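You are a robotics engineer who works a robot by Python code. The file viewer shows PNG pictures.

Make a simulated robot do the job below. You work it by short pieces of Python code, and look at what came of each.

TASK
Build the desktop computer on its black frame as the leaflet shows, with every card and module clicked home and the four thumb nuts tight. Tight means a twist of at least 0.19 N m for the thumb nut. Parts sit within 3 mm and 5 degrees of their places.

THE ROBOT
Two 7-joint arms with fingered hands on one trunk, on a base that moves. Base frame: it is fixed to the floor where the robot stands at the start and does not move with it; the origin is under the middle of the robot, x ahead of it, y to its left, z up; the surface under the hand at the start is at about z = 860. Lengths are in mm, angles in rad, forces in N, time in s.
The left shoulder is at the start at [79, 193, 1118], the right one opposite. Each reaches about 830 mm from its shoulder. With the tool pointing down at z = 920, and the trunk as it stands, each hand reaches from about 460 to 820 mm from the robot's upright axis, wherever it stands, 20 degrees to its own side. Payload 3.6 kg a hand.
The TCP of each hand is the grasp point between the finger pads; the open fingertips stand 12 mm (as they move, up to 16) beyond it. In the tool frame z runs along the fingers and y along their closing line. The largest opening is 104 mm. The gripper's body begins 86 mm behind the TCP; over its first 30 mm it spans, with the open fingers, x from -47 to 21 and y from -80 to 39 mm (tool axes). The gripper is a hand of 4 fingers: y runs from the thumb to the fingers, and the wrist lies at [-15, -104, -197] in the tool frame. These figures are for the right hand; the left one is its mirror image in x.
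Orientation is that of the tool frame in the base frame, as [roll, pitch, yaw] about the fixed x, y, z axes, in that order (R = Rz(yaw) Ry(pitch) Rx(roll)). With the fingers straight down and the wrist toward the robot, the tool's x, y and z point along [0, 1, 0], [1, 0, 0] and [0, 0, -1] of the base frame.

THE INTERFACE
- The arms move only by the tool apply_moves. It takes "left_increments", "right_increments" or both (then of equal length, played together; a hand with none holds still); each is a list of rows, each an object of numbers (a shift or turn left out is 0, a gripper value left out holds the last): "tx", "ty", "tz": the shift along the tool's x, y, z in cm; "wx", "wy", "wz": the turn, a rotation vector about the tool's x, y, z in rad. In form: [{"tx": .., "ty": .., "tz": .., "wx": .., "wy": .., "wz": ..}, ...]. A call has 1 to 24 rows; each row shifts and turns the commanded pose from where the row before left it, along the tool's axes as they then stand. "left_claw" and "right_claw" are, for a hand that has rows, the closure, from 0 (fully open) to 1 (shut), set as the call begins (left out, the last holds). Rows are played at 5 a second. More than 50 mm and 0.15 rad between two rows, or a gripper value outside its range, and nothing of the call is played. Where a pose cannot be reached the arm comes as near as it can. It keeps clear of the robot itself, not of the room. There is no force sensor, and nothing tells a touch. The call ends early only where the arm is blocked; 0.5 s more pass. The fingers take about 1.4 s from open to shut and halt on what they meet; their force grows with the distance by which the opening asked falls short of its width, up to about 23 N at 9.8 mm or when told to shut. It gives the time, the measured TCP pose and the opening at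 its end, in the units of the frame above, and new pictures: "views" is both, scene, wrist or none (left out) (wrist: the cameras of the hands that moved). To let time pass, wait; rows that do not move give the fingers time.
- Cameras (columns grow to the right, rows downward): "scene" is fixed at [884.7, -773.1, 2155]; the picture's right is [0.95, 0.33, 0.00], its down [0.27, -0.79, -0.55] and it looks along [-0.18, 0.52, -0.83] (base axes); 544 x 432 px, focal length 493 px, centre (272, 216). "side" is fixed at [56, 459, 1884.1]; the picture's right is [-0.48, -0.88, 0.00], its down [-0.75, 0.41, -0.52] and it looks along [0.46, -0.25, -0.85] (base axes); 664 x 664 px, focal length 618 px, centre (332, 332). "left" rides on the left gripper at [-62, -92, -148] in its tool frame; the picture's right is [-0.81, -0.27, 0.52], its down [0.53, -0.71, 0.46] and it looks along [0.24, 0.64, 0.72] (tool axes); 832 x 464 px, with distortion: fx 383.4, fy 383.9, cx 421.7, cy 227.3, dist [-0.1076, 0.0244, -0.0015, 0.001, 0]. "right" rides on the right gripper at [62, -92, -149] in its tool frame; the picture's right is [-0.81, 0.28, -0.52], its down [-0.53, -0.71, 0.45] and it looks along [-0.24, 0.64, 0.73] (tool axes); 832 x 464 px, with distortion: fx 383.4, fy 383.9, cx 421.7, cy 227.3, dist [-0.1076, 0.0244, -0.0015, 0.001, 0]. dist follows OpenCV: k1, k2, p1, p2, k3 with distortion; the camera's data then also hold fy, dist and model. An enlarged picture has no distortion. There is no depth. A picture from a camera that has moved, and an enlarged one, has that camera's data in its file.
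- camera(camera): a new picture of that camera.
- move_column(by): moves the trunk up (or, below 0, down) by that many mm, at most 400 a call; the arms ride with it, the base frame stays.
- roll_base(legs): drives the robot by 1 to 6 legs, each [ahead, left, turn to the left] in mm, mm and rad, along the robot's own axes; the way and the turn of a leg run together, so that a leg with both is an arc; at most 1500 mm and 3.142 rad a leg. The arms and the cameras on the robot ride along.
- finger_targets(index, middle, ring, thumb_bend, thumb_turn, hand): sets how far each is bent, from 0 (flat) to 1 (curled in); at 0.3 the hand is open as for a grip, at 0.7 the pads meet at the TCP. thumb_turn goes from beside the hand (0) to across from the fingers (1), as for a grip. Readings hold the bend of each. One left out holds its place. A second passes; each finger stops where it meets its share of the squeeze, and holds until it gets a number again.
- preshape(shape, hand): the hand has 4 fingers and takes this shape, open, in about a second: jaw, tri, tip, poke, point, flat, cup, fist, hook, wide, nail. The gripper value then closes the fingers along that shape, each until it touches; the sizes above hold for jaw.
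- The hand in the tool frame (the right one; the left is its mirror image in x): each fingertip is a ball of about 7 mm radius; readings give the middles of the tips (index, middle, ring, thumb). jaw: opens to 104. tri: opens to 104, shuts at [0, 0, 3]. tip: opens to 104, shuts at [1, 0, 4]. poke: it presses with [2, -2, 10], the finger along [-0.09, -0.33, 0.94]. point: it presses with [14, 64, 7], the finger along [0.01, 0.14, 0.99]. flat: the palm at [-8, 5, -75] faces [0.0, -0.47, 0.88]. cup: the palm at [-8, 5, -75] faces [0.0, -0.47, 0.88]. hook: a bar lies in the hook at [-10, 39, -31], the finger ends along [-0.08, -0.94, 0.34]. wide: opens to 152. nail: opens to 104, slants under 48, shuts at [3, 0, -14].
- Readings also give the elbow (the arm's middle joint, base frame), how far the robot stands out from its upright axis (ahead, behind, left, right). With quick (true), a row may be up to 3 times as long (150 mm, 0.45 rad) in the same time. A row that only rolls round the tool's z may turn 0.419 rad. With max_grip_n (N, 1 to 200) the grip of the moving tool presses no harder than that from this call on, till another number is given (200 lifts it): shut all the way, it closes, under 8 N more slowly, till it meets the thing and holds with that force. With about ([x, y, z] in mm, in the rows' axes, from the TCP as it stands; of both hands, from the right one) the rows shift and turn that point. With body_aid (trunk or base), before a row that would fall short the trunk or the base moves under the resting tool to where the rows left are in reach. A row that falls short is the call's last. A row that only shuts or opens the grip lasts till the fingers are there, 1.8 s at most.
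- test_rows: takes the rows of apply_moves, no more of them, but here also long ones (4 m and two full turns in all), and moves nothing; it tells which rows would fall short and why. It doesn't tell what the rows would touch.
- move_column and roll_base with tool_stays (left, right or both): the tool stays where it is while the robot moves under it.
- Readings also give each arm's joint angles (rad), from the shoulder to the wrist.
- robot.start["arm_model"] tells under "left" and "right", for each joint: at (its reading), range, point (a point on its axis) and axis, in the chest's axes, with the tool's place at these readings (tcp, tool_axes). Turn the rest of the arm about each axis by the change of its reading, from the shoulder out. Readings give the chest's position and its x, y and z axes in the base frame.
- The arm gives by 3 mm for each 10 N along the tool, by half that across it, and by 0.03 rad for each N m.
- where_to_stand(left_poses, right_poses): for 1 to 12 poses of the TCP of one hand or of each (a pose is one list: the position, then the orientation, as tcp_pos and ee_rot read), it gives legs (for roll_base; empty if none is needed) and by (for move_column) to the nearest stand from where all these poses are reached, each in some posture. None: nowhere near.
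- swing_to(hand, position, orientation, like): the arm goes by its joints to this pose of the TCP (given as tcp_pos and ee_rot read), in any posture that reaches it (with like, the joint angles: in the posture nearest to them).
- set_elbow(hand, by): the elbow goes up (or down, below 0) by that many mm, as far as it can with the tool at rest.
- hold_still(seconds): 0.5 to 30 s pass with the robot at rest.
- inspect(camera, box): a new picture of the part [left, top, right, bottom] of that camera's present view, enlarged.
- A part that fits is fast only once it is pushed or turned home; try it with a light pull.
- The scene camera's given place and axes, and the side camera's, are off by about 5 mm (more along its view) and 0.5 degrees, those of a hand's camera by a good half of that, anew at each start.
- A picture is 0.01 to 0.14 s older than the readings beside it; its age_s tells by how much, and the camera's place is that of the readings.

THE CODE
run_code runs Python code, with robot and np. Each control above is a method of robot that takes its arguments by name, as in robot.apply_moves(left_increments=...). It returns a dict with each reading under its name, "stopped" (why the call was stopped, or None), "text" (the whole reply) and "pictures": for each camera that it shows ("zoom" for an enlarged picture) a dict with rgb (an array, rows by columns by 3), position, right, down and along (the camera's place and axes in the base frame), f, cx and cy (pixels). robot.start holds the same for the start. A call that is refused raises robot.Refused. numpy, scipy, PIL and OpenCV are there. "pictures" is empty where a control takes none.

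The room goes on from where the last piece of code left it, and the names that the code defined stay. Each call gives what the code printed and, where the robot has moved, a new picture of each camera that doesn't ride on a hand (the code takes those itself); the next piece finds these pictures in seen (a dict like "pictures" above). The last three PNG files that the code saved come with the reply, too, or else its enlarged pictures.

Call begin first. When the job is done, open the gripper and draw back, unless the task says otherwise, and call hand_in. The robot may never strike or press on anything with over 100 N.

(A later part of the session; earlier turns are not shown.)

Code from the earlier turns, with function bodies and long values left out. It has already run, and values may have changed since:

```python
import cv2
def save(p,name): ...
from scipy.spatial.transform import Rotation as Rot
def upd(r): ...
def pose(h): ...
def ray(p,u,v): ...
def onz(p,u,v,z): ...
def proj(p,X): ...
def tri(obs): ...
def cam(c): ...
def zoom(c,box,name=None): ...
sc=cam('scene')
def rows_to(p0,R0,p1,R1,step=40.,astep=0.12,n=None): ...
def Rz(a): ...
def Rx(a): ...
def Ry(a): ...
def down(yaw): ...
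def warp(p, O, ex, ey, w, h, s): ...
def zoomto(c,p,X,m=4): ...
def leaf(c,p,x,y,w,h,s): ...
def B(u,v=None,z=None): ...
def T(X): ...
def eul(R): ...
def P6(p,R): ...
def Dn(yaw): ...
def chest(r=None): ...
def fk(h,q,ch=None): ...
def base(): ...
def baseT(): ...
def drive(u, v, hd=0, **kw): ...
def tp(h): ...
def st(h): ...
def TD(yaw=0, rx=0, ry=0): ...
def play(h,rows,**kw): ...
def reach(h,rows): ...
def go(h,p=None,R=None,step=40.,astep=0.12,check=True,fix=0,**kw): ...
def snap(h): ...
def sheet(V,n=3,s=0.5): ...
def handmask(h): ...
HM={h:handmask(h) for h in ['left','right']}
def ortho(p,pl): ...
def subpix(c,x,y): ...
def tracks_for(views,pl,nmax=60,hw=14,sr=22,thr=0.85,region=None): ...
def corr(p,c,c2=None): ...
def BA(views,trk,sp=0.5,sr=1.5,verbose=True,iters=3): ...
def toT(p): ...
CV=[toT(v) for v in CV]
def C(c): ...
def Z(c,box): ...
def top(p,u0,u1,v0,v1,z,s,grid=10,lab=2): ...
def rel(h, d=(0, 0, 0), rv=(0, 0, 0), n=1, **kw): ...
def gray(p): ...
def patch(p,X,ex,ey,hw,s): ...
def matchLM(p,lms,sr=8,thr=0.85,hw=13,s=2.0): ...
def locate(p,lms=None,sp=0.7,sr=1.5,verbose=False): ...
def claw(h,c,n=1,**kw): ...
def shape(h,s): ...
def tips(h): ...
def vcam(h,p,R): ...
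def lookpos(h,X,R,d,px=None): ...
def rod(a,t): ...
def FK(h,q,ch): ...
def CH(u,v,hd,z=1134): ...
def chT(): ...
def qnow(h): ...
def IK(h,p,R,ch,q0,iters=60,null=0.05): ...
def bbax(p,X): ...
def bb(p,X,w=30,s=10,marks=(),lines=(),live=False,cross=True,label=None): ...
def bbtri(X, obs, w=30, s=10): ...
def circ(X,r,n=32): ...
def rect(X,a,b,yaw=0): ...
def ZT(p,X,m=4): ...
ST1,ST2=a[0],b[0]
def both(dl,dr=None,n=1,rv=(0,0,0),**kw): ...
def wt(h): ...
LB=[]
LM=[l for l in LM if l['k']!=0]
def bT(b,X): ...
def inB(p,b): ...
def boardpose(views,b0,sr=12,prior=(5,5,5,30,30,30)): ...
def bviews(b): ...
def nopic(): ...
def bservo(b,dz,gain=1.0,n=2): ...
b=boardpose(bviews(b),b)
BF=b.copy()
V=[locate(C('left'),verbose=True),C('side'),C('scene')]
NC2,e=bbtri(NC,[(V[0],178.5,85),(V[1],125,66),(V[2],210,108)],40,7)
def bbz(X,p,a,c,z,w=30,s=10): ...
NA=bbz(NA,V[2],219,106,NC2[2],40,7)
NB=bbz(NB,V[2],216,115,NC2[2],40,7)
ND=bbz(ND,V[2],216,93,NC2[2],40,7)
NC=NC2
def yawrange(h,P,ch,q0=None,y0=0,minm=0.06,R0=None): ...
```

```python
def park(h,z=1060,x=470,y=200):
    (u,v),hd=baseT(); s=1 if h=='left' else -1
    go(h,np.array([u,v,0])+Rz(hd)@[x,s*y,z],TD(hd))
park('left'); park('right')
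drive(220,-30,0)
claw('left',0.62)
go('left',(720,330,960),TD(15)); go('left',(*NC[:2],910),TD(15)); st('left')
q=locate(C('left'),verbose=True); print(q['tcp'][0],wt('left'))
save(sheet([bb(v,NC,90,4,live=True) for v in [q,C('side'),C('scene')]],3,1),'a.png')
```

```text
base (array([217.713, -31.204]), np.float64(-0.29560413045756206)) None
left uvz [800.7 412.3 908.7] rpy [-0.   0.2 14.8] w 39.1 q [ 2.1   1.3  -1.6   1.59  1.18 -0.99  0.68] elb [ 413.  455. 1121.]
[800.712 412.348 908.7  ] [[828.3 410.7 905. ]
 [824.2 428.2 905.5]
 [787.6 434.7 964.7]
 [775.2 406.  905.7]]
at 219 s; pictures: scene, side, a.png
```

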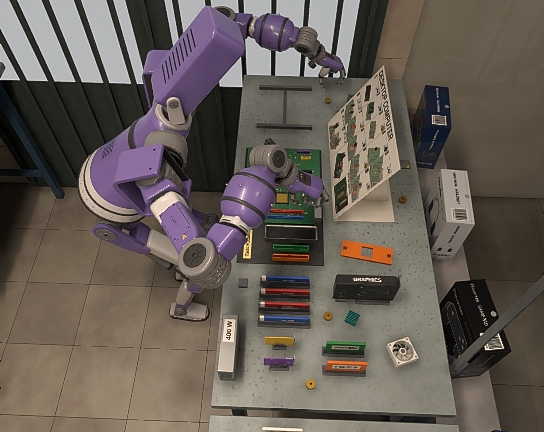

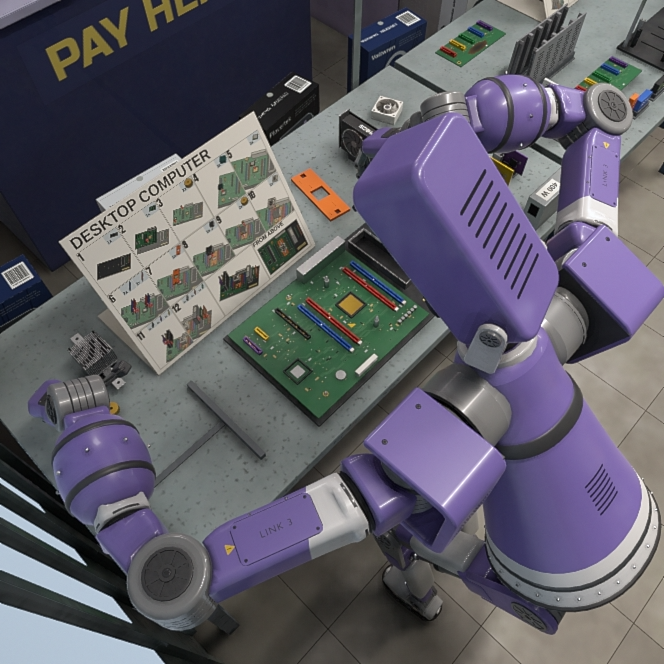

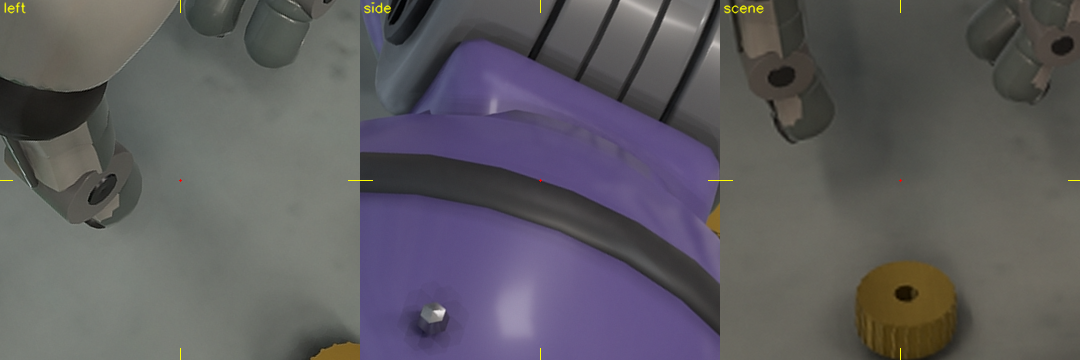

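```python
def goldtop(p,X,z,w=60):
    # centre of a nut's top face: dark hole inside the gold disc
    X=np.array(X,float); zz=ZT(p,[X+[a*w/2,b_*w/2,0] for a in(-1,1) for b_ in(-1,1)]); s=8
    im=top(zz,X[0]-w/2,X[0]+w/2,X[1]-w/2,X[1]+w/2,z,s,grid=0); hsv=cv2.cvtColor(im,cv2.COLOR_RGB2HSV)
    gold=((hsv[...,0]>10)&(hsv[...,0]<32)&(hsv[...,1]>130)).astype(np.float32); g=hsv[...,2].astype(np.float32)
    def disc(r0,r1):
        n=int(r1*s)+1; yy,xx=np.mgrid[-n:n+1,-n:n+1]; d=np.hypot(xx,yy)/s; k=((d>=r0)&(d<r1)).astype(np.float32); return k/k.sum()
    ring=cv2.filter2D(gold,-1,disc(3.5,11)); gi=cv2.filter2D(g,-1,disc(0,2.7)); go_=cv2.filter2D(g,-1,disc(2.9,4.5))
    sc_=(go_-gi)/(go_+1)*(ring>0.8*ring.max())*ring; y,x=np.unravel_index(sc_.argmax(),sc_.shape)
    x,y=subpix(sc_,x,y) if 0<x<sc_.shape[1]-1 and 0<y<sc_.shape[0]-1 else (x,y)
    P=np.array([X[0]+w/2-(y+.5)/s,X[1]+w/2-(x+.5)/s,z]); cv2.circle(im,(int(x),int(y)),int(12*s),(0,255,255),1)
    return P.round(2),round(float(sc_.max()),2),im
for i in range(2):
    P,s_,im=goldtop(C('scene'),NC+[0,-40,0],874.3,80); print(P,s_); upd(robot.hold_still(seconds=1))
for X in (NA,NB,ND): print(X,goldtop(C('scene'),X,874.3)[:2])
n=cam('scene')['rgb']
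save(np.hstack([cv2.resize(a[60:430,200:470],None,fx=1.6,fy=1.6) for a in (sc['rgb'],n)]+[cv2.resize(im,(592,592))]),'a.png')
```

```text
[794.35 367.93 874.3 ] 0.63
[791.79 342.54 874.3 ] 0.59
[ 759.79 -479.93  874.26] (array([ 759.78, -480.03,  874.3 ]), 0.38)
[ 707.29 -665.7   874.26] (array([ 707.36, -665.79,  874.3 ]), 0.73)
[1015.67  -77.55  874.26] (array([1015.56,  -77.72,  874.3 ]), 0.71)
at 221 s; pictures: scene, side, a.png
```

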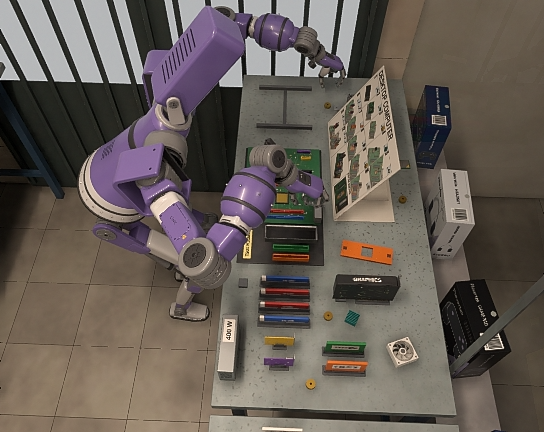

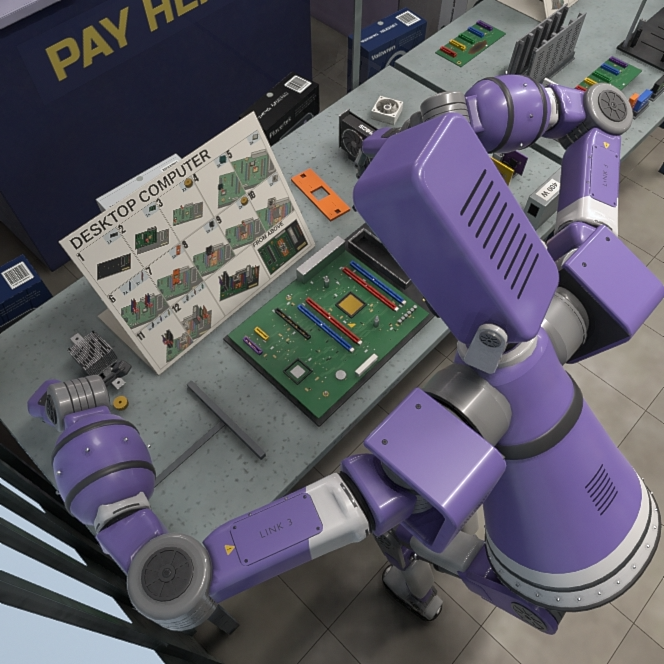

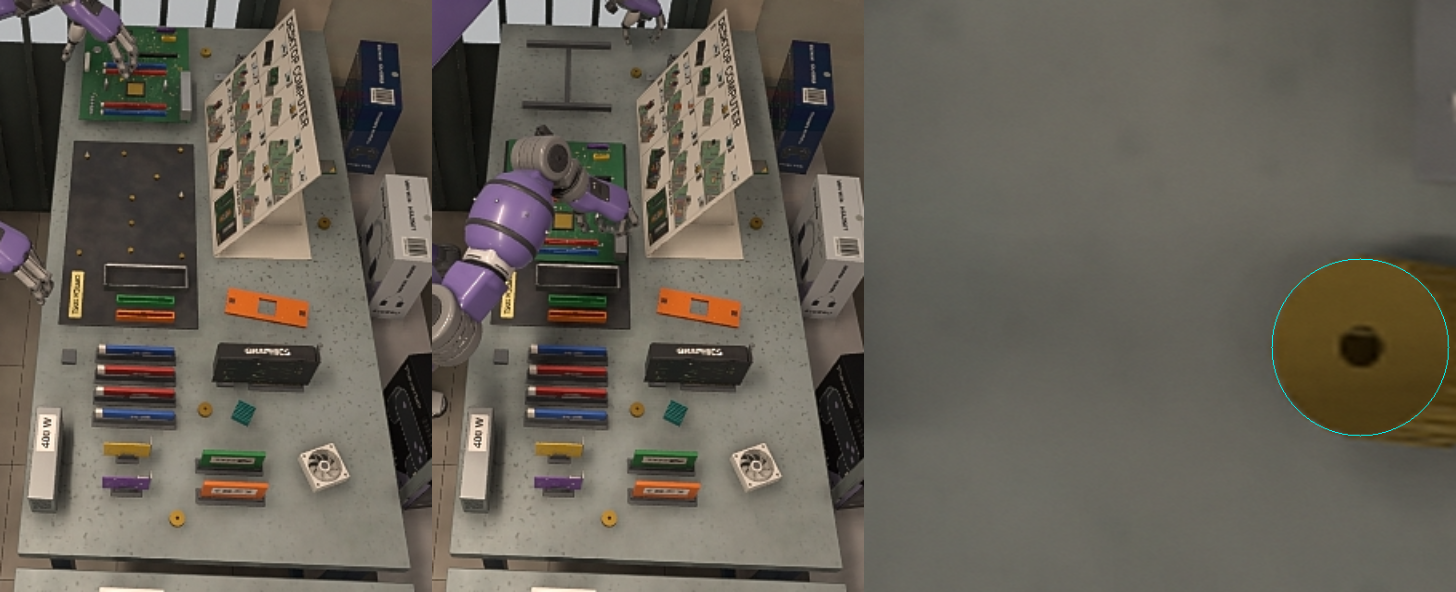

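```python
P=np.array([791.8,342.5,874.3])
for i in range(2):
    P,s_,im=goldtop(C('scene'),P,874.3,60); print(P,s_); upd(robot.hold_still(seconds=1))
NC=P
go('left',(780,400,950),TD(0))
q=locate(C('left'),verbose=True)
cs=[[740,230,870],[960,230,870],[960,400,870],[740,400,870]]
save(np.hstack([top(ZT(q,cs),740,960,230,400,870,3),top(ZT(C('side'),cs),740,960,230,400,870,3)]),'a.png'); print(goldtop(q,P,874.3)[:2])
```

```text
[791.8  342.53 874.3 ] 0.59
[791.8  342.53 874.3 ] 0.59
locate 19 [ 0.05 -0.22 -0.4   0.35  0.55 -0.3 ] 0.25
(array([791.99, 342.88, 874.3 ]), 0.6)
at 224 s; pictures: scene, side, a.png
```

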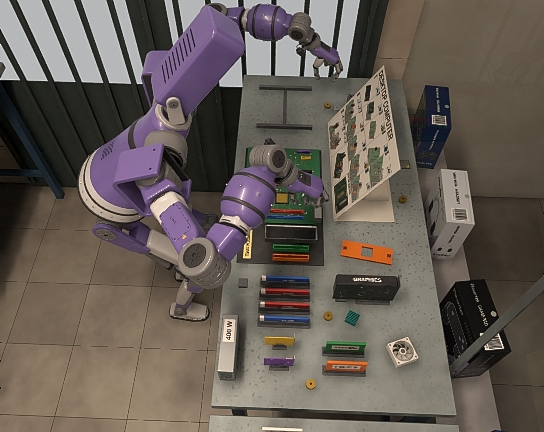

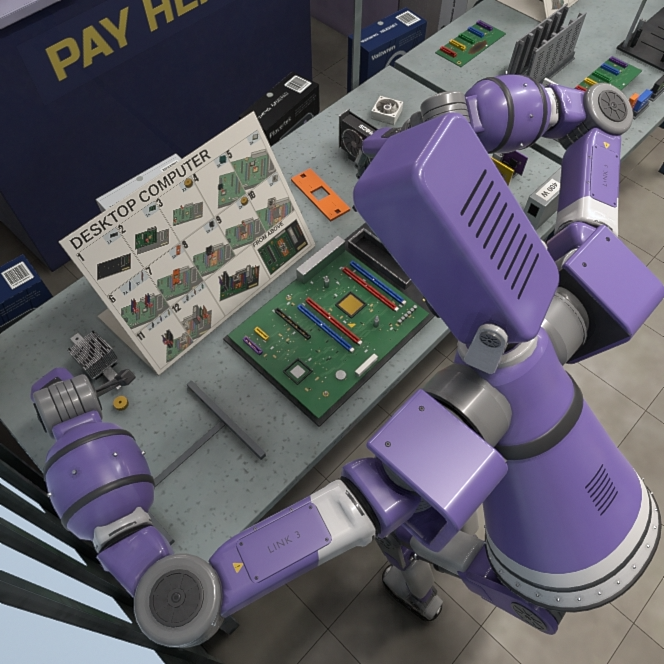

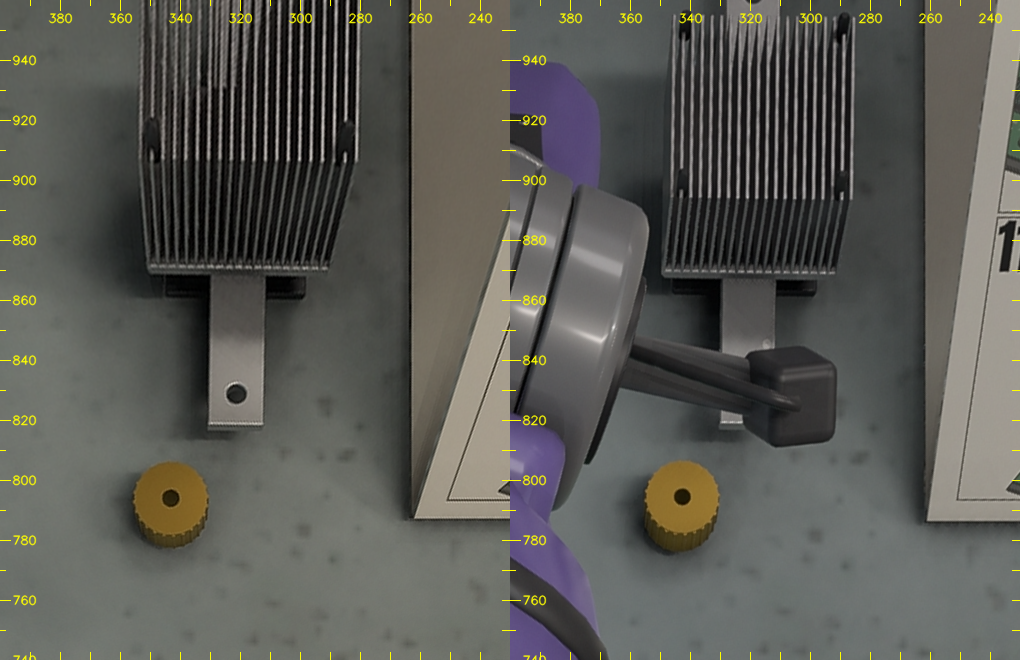

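```python
R=TD(45); Pg=np.array([791.9,342.7,874.3])-R[:,1]*1.0
claw('left',0.65)
go('left',Pg+[0,0,40],R); go('left',Pg+[0,0,18],R,step=10,fix=1); st('left')
q=locate(C('left')); P,s_,im=goldtop(q,Pg,874.3); print(P,s_)
if np.linalg.norm(P-Pg)<3:
    go('left',Pg+[0,0,0.5],R,step=6); st('left')
    claw('left',1,max_grip_n=12); st('left'); print(wt('left'),tips('left'))
    rel('left',(0,0,24),n=3); st('left')
q=C('left'); P=tp('left')[0]
save(sheet([bb(v,P,70,6,live=True) for v in [q,C('side'),C('scene')]],3,1),'a.png')
```

```text
left uvz [790.3 344.8 892.4] rpy [ 0.3 -0.1 44.8] w 37.9 q [ 2.1   1.13 -1.66  1.78  0.89 -1.41  1.52] elb [ 462.  432. 1121.]
[792.07 342.08 874.3 ] 0.57
left uvz [792.1 341.3 873.5] rpy [-0.1  0.4 45.2] w 37.9 q [ 2.06  1.12 -1.67  1.76  0.87 -1.38  1.56] elb [ 464.  428. 1115.]
left uvz [792.4 341.4 873.6] rpy [-0.1  0.4 45.2] w 19.2 q [ 2.06  1.12 -1.67  1.76  0.87 -1.38  1.56] elb [ 464.  428. 1115.]
[[808.1 344.7 869.7]
 [796.3 356.8 869.1]
 [769.8 354.6 929.1]
 [777.6 326.5 871.1]] [[ -8.8  13.5   3.8]
 [  8.1  13.8   4.4]
 [ 25.3  -6.9 -55.5]
 [  0.  -20.9   2.6]]
left uvz [791.6 340.6 897.9] rpy [-0.1  0.3 45.2] w 17.2 q [ 2.14  1.12 -1.69  1.78  0.92 -1.42  1.53] elb [ 463.  429. 1121.]
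at 231 s; pictures: scene, side, a.png
```

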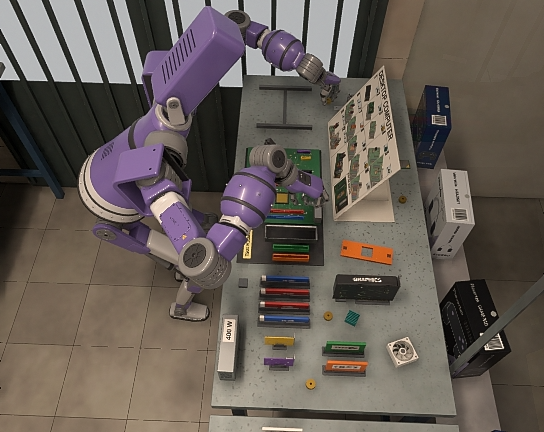

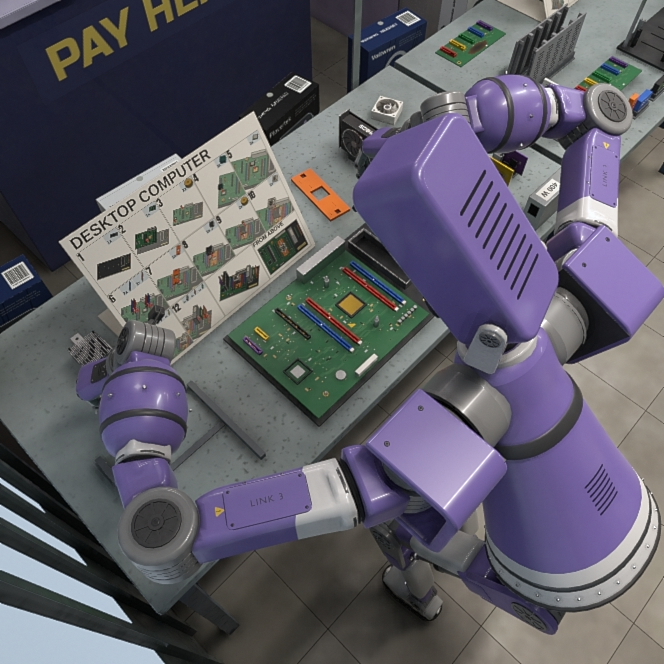

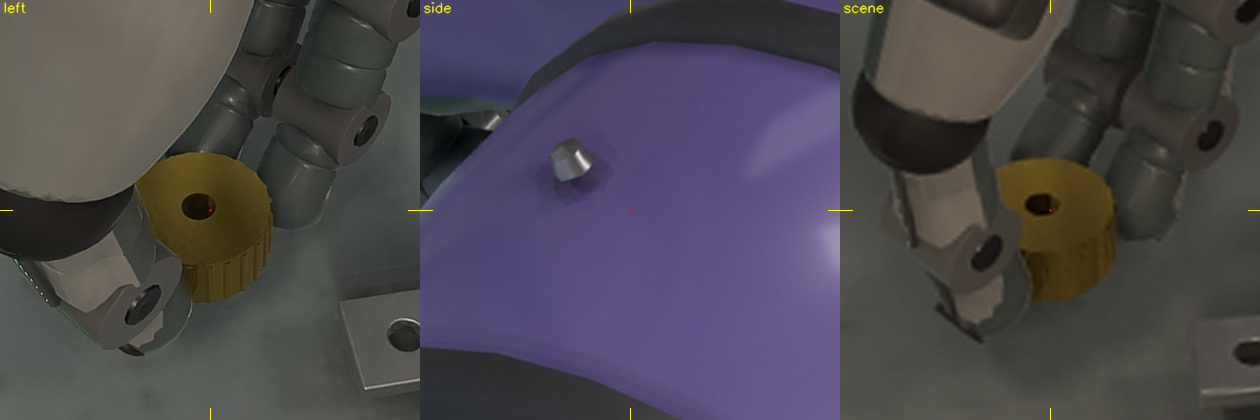

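```python
def outB(p,b):
    Ri=Rot.from_rotvec(b[3:]*1e-3).as_matrix(); q=dict(p); q['position']=bT(b,p['position'])
    for k in ['right','down','along']: q[k]=Ri@p[k]
    return q
REFB={id(r):outB(r,BF) for r in (CV[21],CV[2])}
LM=[l for l in LM if not(l['k']>=2 and 495<l['X'][0]<765 and -190<l['X'][1]<135)]
LM+=[dict(X=bT(BF,l['X']),ex=l['ex'],ey=l['ey'],k=0,views=[REFB[id(l['views'][0])]]) for l in LB[:-2]]
Xn,e=bbtri(P,[(q,198.5,206.5),(C('scene'),201.5,204)],70,6); p_,R_=tp('left'); print(Xn,e,R_.T@(Xn-p_))
go('right',(620,-400,1080),TD(-20))
go('left',(720,300,950),TD(45)); go('left',(715,100,950),TD(60)); go('left',(*ST1[:2],925),TD(75)); st('left')
def hole(p,X,w=24):
    # ray through the dark hole of a (maybe partly hidden) nut whose top is near X
    X=np.array(X,float); zz=ZT(p,[X+[a*w/2,b_*w/2,0] for a in(-1,1) for b_ in(-1,1)]); s=10
    im=top(zz,X[0]-w/2,X[0]+w/2,X[1]-w/2,X[1]+w/2,X[2],s,grid=0); hsv=cv2.cvtColor(im,cv2.COLOR_RGB2HSV); g=cv2.GaussianBlur(im[...,0].astype(np.float32)-0.7*im[...,2],(0,0),1)
    gold=((hsv[...,0]>10)&(hsv[...,0]<32)&(hsv[...,1]>130)).astype(np.float32)
    def disc(r0,r1):
        n=int(r1*s)+1; yy,xx=np.mgrid[-n:n+1,-n:n+1]; d=np.hypot(xx,yy)/s; k=((d>=r0)&(d<r1)).astype(np.float32); return k/k.sum()
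    ring=cv2.filter2D(gold,-1,disc(3.2,6)); gi=cv2.filter2D(g,-1,disc(1.9,2.75)); go_=cv2.filter2D(g,-1,disc(2.85,3.7))
    sc_=(go_-gi)/(np.abs(go_)+5)*ring**4; y,x=np.unravel_index(sc_.argmax(),sc_.shape)
    x,y=subpix(sc_,x,y) if 0<x<sc_.shape[1]-1 and 0<y<sc_.shape[0]-1 else (x,y)
    P=np.array([X[0]+w/2-(y+.5)/s,X[1]+w/2-(x+.5)/s,X[2]]); cv2.circle(im,(int(x),int(y)),int(2.8*s),(0,255,255),1)
    return P,float(sc_.max()),im
def trip(obs):
    A=np.zeros((3,3)); b=np.zeros(3); Rr=[]
    for p,Y in obs:
        d=Y-p['position']; d/=np.linalg.norm(d); M=np.eye(3)-np.outer(d,d); A+=M; b+=M@Y; Rr.append((Y,M))
    Y=np.linalg.solve(A,b); return Y.round(2),[round(float(np.linalg.norm(M@(Y-o))),2) for o,M in Rr]
q=locate(C('left'),verbose=True); P=q['tcp'][0]; V=[q,C('side'),C('scene')]
hs=[hole(v,P) for v in V]; print([(h_[0].round(2),round(h_[1],2)) for h_ in hs])
save(np.vstack([sheet([bb(v,P-[0,0,15],80,4.5,live=True) for v in V],3,1),sheet([cv2.resize(h_[2],(360,360)) for h_ in hs],3,1)]),'a.png')
```

```text
[789.88 340.41 899.57] [0.26, 0.26] [ 1.101 -1.31  -1.665]
left uvz [725.3 -21.3 926.5] rpy [-0.4  0.3 74.8] w 17.4 q [ 2.41  0.04 -1.93  1.53  1.62 -1.83  2.69] elb [ 602.  148. 1208.]
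locate 145 [ 1.03 -0.06  0.99 -0.33 -1.16 -0.48] 0.24
[(array([725.36, -20.46, 925.36]), 0.45), (array([713.9 , -31.66, 925.36]), 0.0), (array([737.27, -32.71, 925.36]), 0.13)]
at 237 s; pictures: scene, side, a.png
```

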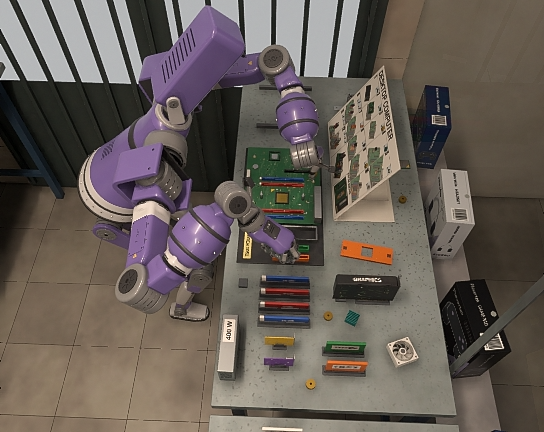

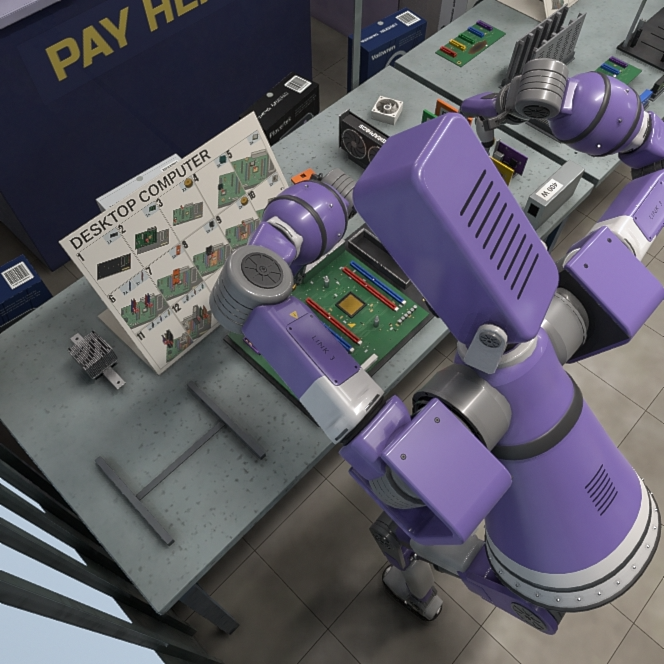

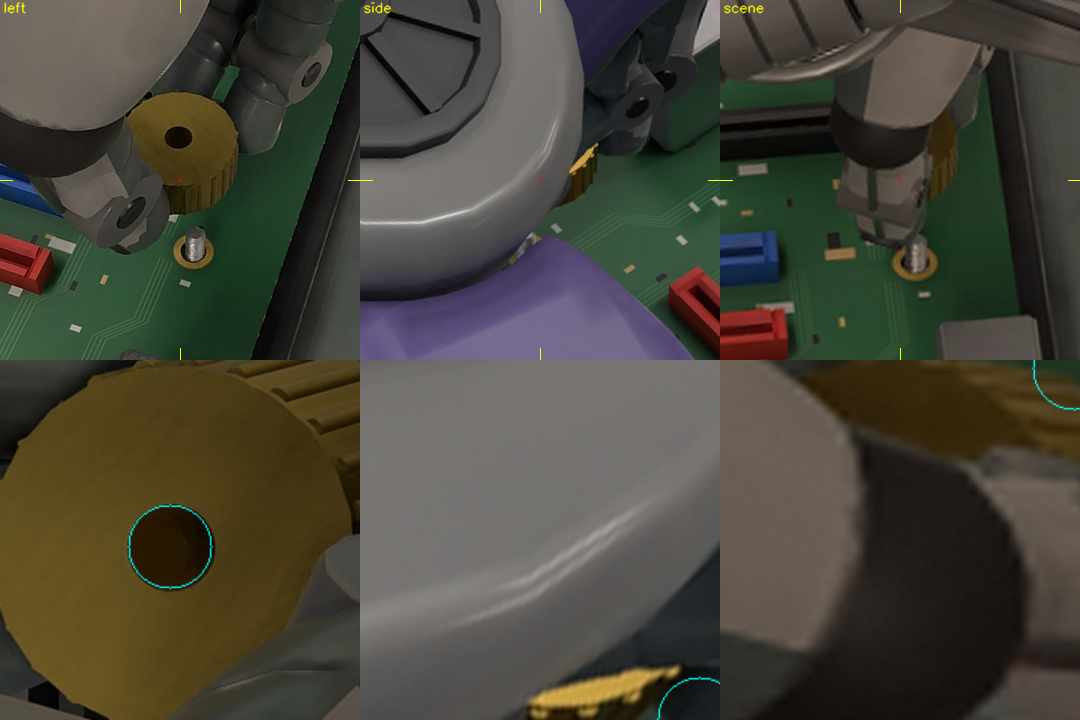

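```python
def nutpos(h,guess=None,others=('scene',),show=False):
    q=locate(C(h)); P=q['tcp'][0]+[0,0,1] if guess is None else np.array(guess,float)
    V=[q]+[locate(C(c)) if c in HM else C(c) for c in others]; hs=[hole(v,P) for v in V]
    ob=[(v,h_[0]) for v,h_ in zip(V,hs) if h_[1]>0.2]
    if len(ob)>=2: X,e=trip(ob)
    else: X,e=None,None
    print('nut',X,e,[round(h_[1],2) for h_ in hs],'in hand',None if X is None else (q['tcp'][1].T@(X-q['tcp'][0])).round(1),'tcp',q['tcp'][0].round(1))
    if show: save(np.vstack([sheet([bb(v,P-[0,0,10],60,5,live=True) for v in V],len(V),1),sheet([cv2.resize(h_[2],(300,300)) for h_ in hs],len(V),1)]),'a.png')
    return X
go('left',(*ST1[:2],912),TD(5)); st('left')
X=nutpos('left',show=True)
```

```text
left uvz [731.6 -16.8 913.4] rpy [ 0.2 -0.   5. ] w 17.1 q [ 2.5   0.38 -2.02  2.02  1.1  -1.27  1.85] elb [ 584.  256. 1221.]
nut [730.47 -16.93 912.9 ] [0.07, 0.07] [0.4, 0.54] in hand [-0.4 -1.  -0.7] tcp [731.4 -16.5 912.2]
at 239 s; pictures: scene, side, a.png
```

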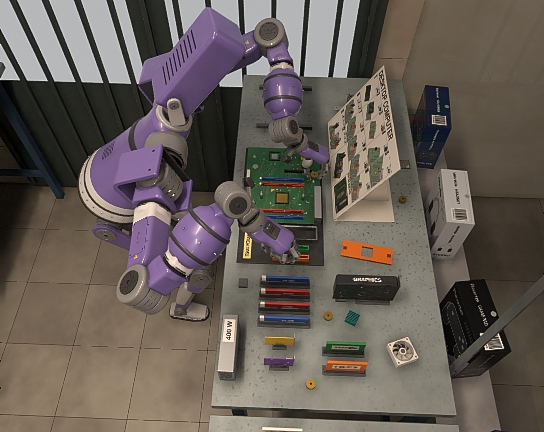

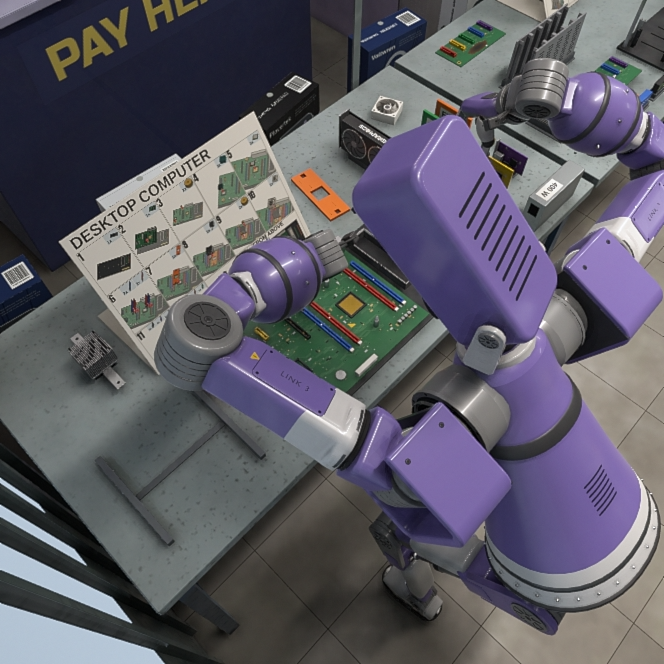

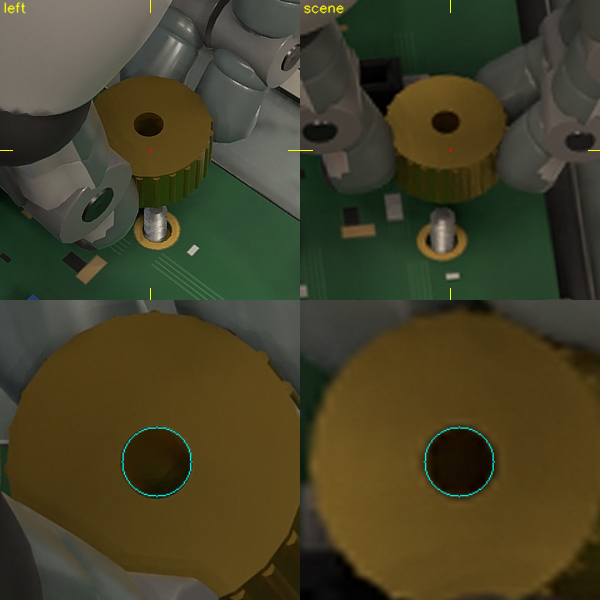

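```python
def nutservo(h,S_,z,X,tol=0.6,nmax=6,**kw):
    for i in range(nmax):
        d=np.array([*S_[:2],z])-X
        if i>0 and np.linalg.norm(d[:2])<tol and abs(d[2])<1.5: break
        rel(h,d*(1 if i==0 else 0.8),n=1+int(np.linalg.norm(d)/5)); X=nutpos(h,**kw)
    return X
X=nutservo('left',ST1,904.5,X)
for i in range(3):
    rel('left',(*(0.5*(ST1-X)[:2]),-2.5)); X=nutpos('left',show=True)
st('left')
```

```text
nut [729.19 -20.25 905.35] [0.03, 0.03] [0.29, 0.53] in hand [ 0.4 -0.4 -1.2] tcp [729.6 -20.6 904.2]
nut [717.72 -29.18 929.33] [1.78, 1.78] [0.32, 0.6] in hand [ -9.3 -16.2 -26.7] tcp [732.9 -18.6 902.6]
nut [724.95 -20.75 919.09] [0.86, 0.86] [0.44, 0.61] in hand [ -9.2 -16.  -27.6] tcp [739.9 -10.4 891.3]
nut [725.94 -20.3  918.47] [0.74, 0.74] [0.46, 0.45] in hand [ -9.9 -16.2 -28. ] tcp [740.9  -9.6 890.1]
STOPPED stopped in row 3 (left hand): the arm was blocked; the commanded pose is now the measured one
nut [746.31 -10.6  894.34] [0.03, 0.03] [0.46, 0.48] in hand [ 1.5 -1.1 -4.8] tcp [747.4 -12.1 889.5]
nut [738.02 -16.08 897.43] [0.04, 0.04] [0.5, 0.6] in hand [-0.3  2.7 -3.4] tcp [735.2 -16.1 894.1]
nut [738.2  -16.33 897.72] [0.03, 0.03] [0.52, 0.58] in hand [ 0.2  4.  -3.2] tcp [734.2 -16.9 894.5]
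nut [739.06 -16.42 897.24] [0.02, 0.02] [0.52, 0.51] in hand [ 0.4  5.6 -3.4] tcp [733.6 -17.4 893.9]
nut [739.65 -17.47 897.38] [0.05, 0.05] [0.42, 0.47] in hand [-1.   8.2 -3.9] tcp [731.4 -17.3 893.4]
left uvz [730.7 -18.6 893.5] rpy [-0.6 -0.4  5.2] w 18.7 q [ 2.44  0.37 -2.04  2.03  1.02 -1.27  1.91] elb [ 590.  251. 1208.]
at 248 s; pictures: scene, side, a.png
```

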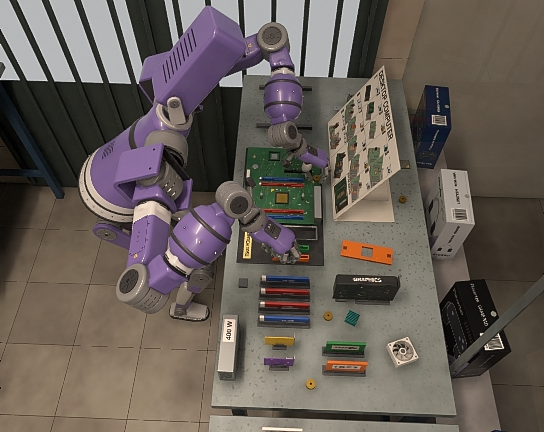

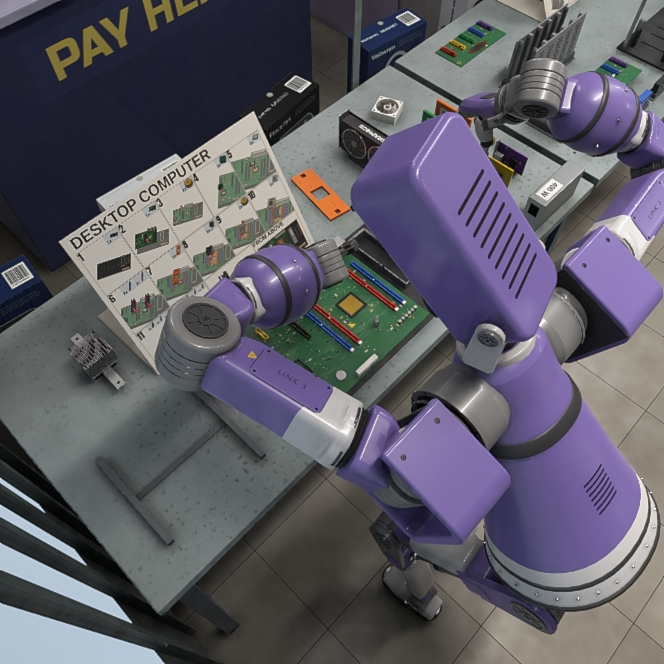

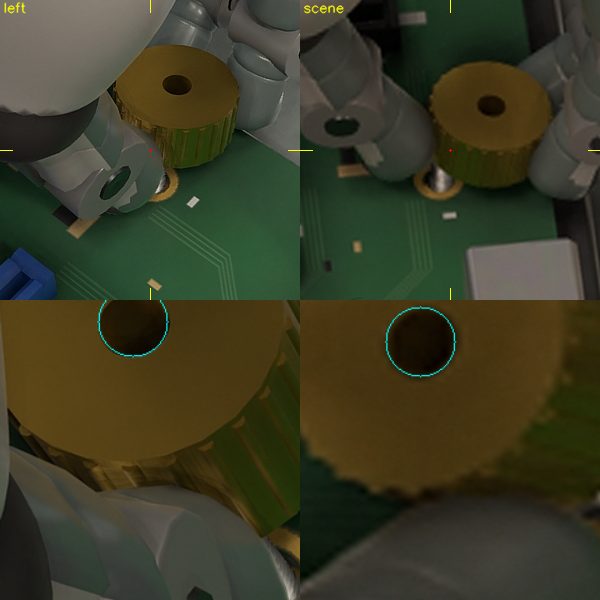

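```python
rel('left',(5,0.5,1.5)); rel('left',(0,0,16),n=3); st('left'); print(tips('left'))
# own record of the commanded pose -> lag gives a force estimate
CMD={}
def sync(h): CMD[h]=list(tp(h))
def lag(h): return tp(h)[0]-CMD[h][0]
def play(h,rows,**kw):
    r=None
    for i in range(0,len(rows),24):
        part=rows[i:i+24]
        r=upd(robot.apply_moves(**{h+'_increments':part},**kw))
        if r['stopped']: print('STOPPED',r['stopped']); sync(h); raise RuntimeError('stopped: '+str(r['stopped']))
        if h in CMD:
            p,R=CMD[h]; ab=np.array(kw.get('about',[0,0,0]),float)
            for w in part:
                R2=R@Rot.from_rotvec([w.get('wx',0),w.get('wy',0),w.get('wz',0)]).as_matrix()
                p=p+R@(10*np.array([w.get('tx',0),w.get('ty',0),w.get('tz',0)]))+R@ab-R2@ab; R=R2
            CMD[h]=[p,R]
    return r
def rel(h,d=(0,0,0),rv=(0,0,0),n=1,maxlag=9,**kw):
    d=np.array(d,float)
    if h in CMD:
        L=lag(h)
        if np.linalg.norm(L)>maxlag and d@L<0: raise RuntimeError('guard: lag %s'%L.round(1))
    p,R=tp(h); rows=rows_to(p,R,p+d,Rot.from_rotvec(rv).as_matrix()@R,n=n)
    return play(h,rows,**kw)
_go=go
def go(h,p=None,R=None,**kw):
    r=_go(h,p,R,**kw); sync(h); return r
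sync('left'); sync('right')
b=boardpose(bviews(BF),BF)
X=nutpos('left',show=True)
```

```text
left uvz [726.6 -21.  910.3] rpy [-0.9  0.2  4.7] w 16.5 q [ 2.46  0.39 -2.    2.03  1.07 -1.27  1.87] elb [ 588.  256. 1217.]
[[ -9.2  10.6   2.9]
 [ 10.1  10.6   2.2]
 [ 25.2  -4.3 -65.6]
 [ -1.5  -8.3   0. ]]
board [  -5.85 -365.21    0.6     0.76   -0.21   -0.62] [('left', 21), ('side', 67), ('scene', 71)] err 0.08 H1 [729.  -20.1 878.9] H2 [532.5  80.8 879. ]
nut None None [0.01, 0.01] in hand None tcp [727.5 -21.6 909.7]
at 250 s; pictures: scene, side, a.png
```

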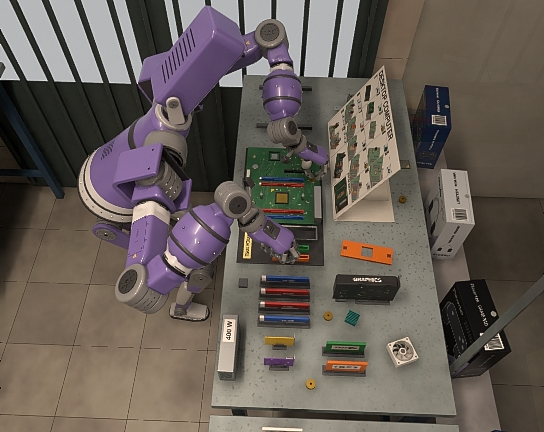

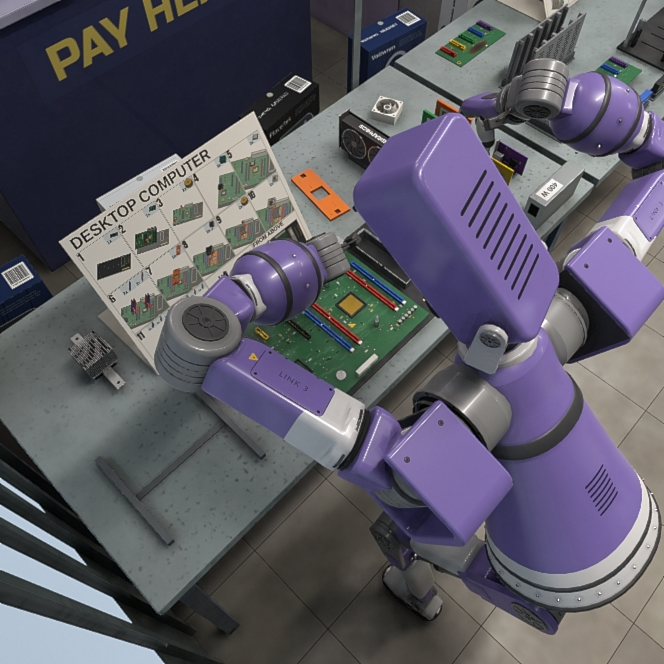

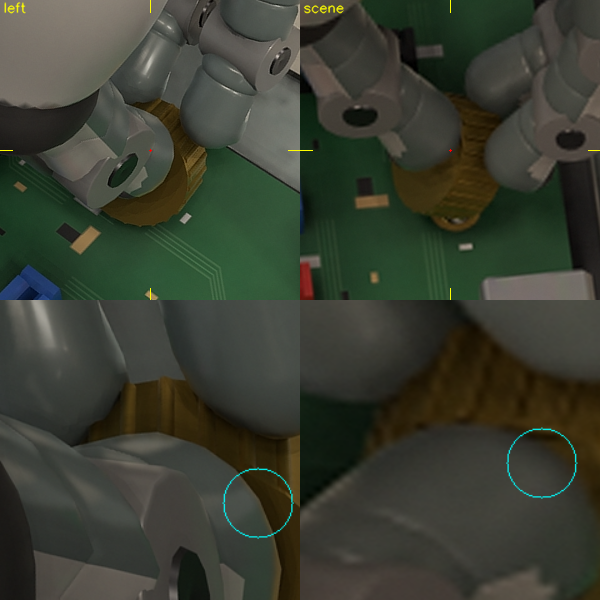

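```python
q=locate(C('left')); P=np.array([727,-20,897.]); V=[q,C('scene'),C('side')]
save(sheet([bb(v,P,55,8,live=True,lines=[[ST1,ST1-[0,0,8]]]) for v in V],3,1),'a.png'); print(wt('left'))
```

```text
[[737.9 -29.4 907.5]
 [736.3 -10.1 907.9]
 [720.4   4.7 975.5]
 [718.4 -23.2 910.4]]
at 250 s; pictures: a.png
```

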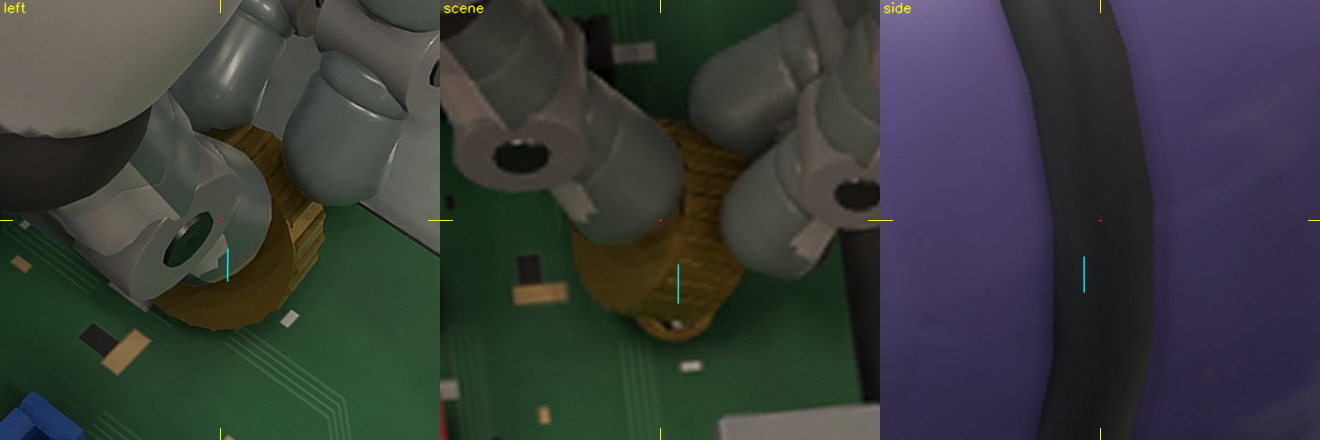

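```python
def turn(h,X,rv,d=(0,0,0),n=4,**kw):
    # turn the tool about table point X by rotation vector rv (rad, table axes), plus shift d
    p,R=tp(h); X=np.array(X,float); rows=[]; pp,RR=p,R
    for i in range(1,n+1):
        Q=Rot.from_rotvec(np.array(rv,float)*i/n).as_matrix(); p2=X+Q@(p-X)+np.array(d,float)*i/n; R2=Q@R
        rows+=rows_to(pp,RR,p2,R2,n=1); pp,RR=p2,R2
    if kw.pop('check',True):
        ok,t=reach(h,rows)
        if not ok: raise RuntimeError(t)
    return play(h,rows,**kw)
turn('left',(731,-21,890),(0,0.22,0),(0,0,1),n=5); st('left'); print(tips('left'))
q=locate(C('left')); P=np.array([729,-20,897.]); V=[q,C('scene')]
save(sheet([bb(v,P,55,8,live=True,lines=[[ST1,ST1-[0,0,8]]]) for v in V],2,1),'a.png')
```

```text
left uvz [733.4 -23.6 910.8] rpy [ 0.1 13.1  4.8] w 13.6 q [ 2.45  0.38 -1.96  1.83  1.38 -1.23  1.59] elb [ 587.  253. 1208.]
[[ -8.   11.3   3.4]
 [  9.1   9.1   2.1]
 [ 25.4  -6.6 -61.5]
 [ -1.9 -11.2   1.1]]
at 251 s; pictures: scene, side, a.png
```

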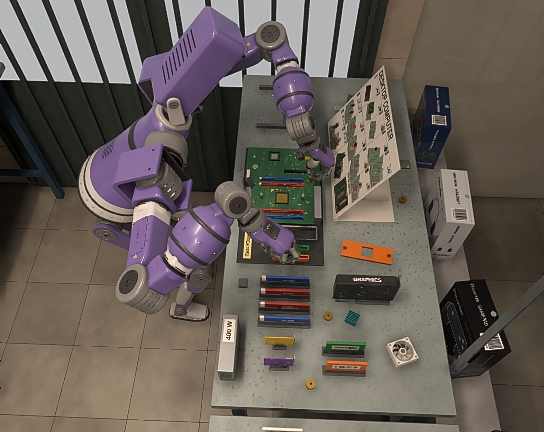

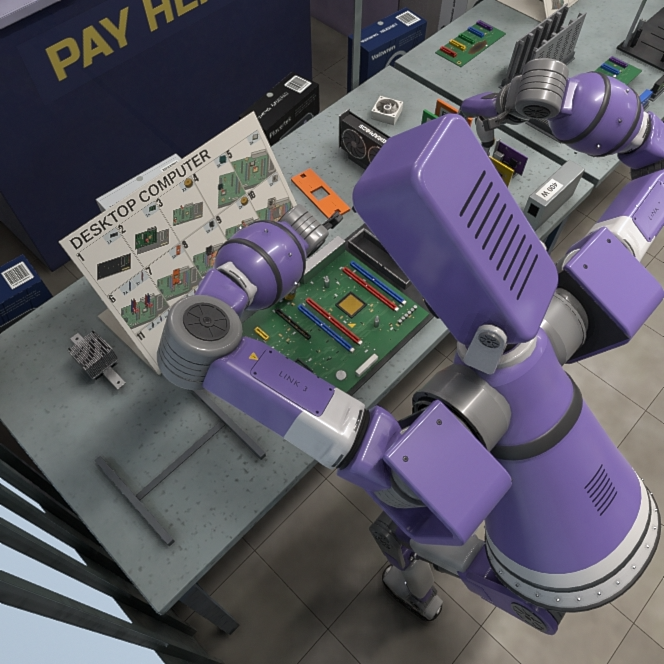

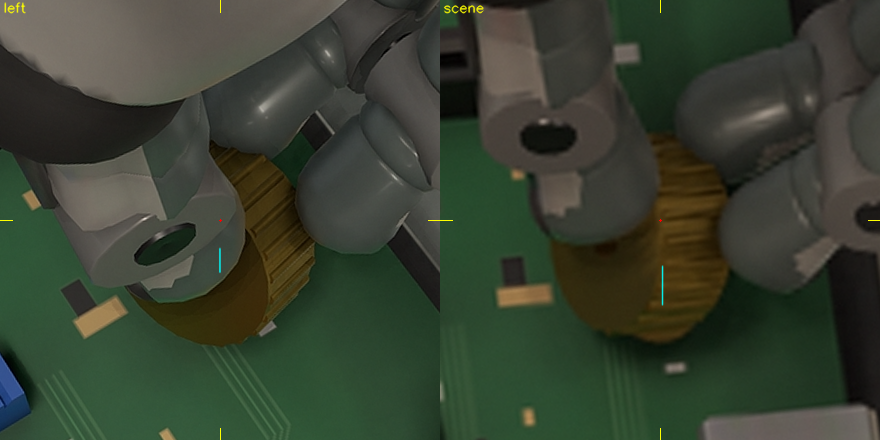

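```python
rel('left',(0,0,12),n=4); st('left'); print(tips('left'))
q=locate(C('left')); P=np.array([729,-20,903.]); V=[q,C('scene')]
save(sheet([bb(v,P,60,7,live=True,lines=[[ST1,ST1-[0,0,8]]]) for v in V],2,1),'a.png')
```

```text
left uvz [729.6 -23.7 919.5] rpy [ 0.4 13.7  4.7] w 9.4 q [ 2.46  0.38 -1.94  1.83  1.4  -1.25  1.57] elb [ 589.  252. 1212.]
[[ -7.6   9.4   2.8]
 [  8.5   6.1   2.4]
 [ 25.2  -6.8 -59.3]
 [ -0.2  -7.7   1.4]]
at 252 s; pictures: scene, side, a.png
```

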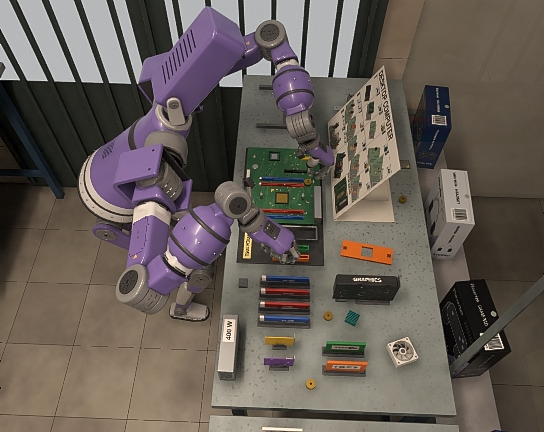

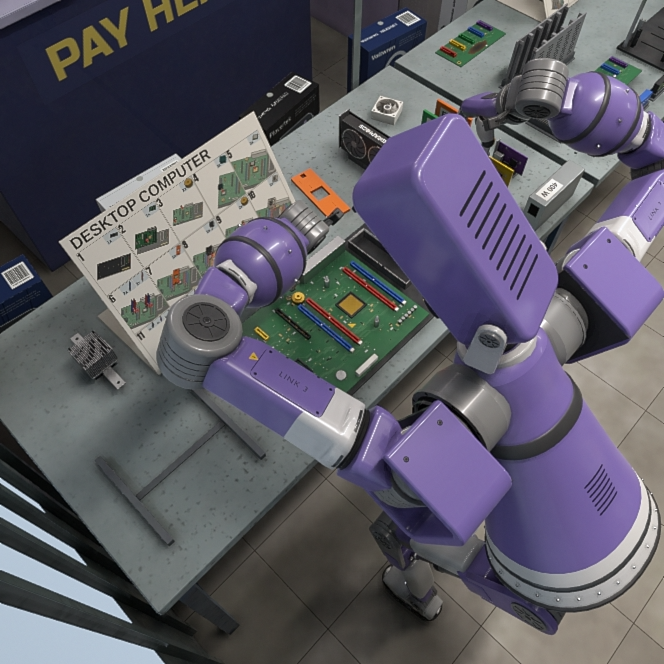

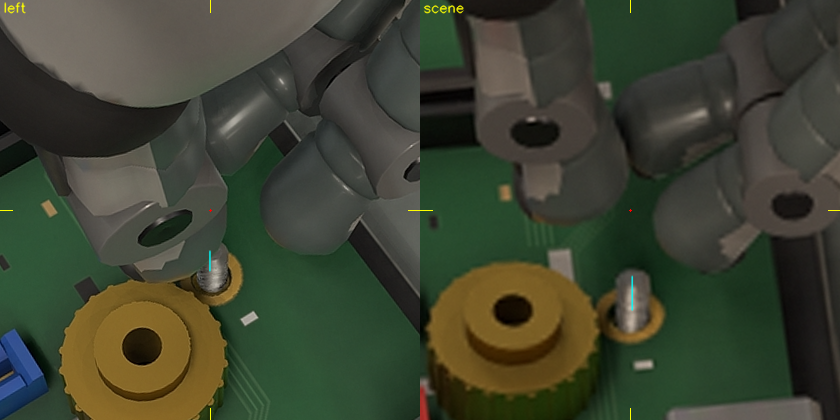

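```python
rel('left',(0,0,20),n=2); claw('left',0.65); go('left',(700,40,960),TD(0))
q=locate(C('left'),verbose=True); V=[q,C('scene'),C('side')]
P=np.array([713,-28,893.9]); hs=[hole(v,P,30) for v in V]; print([(h_[0].round(2),round(h_[1],2)) for h_ in hs])
cs=[[670,-80,879],[760,-80,879],[760,30,879],[670,30,879]]
save(np.hstack([top(ZT(v,cs),670,760,-80,30,886.5,5.5) for v in V[:2]]),'a.png')
```

```text
locate 116 [-1.46  0.34  0.98 -0.61  1.57  0.84] 0.22
[(array([711.29, -28.75, 893.9 ]), 0.76), (array([711.  , -28.98, 893.9 ]), 0.61), (array([727.95, -13.05, 893.9 ]), 0.0)]
at 256 s; pictures: scene, side, a.png
```

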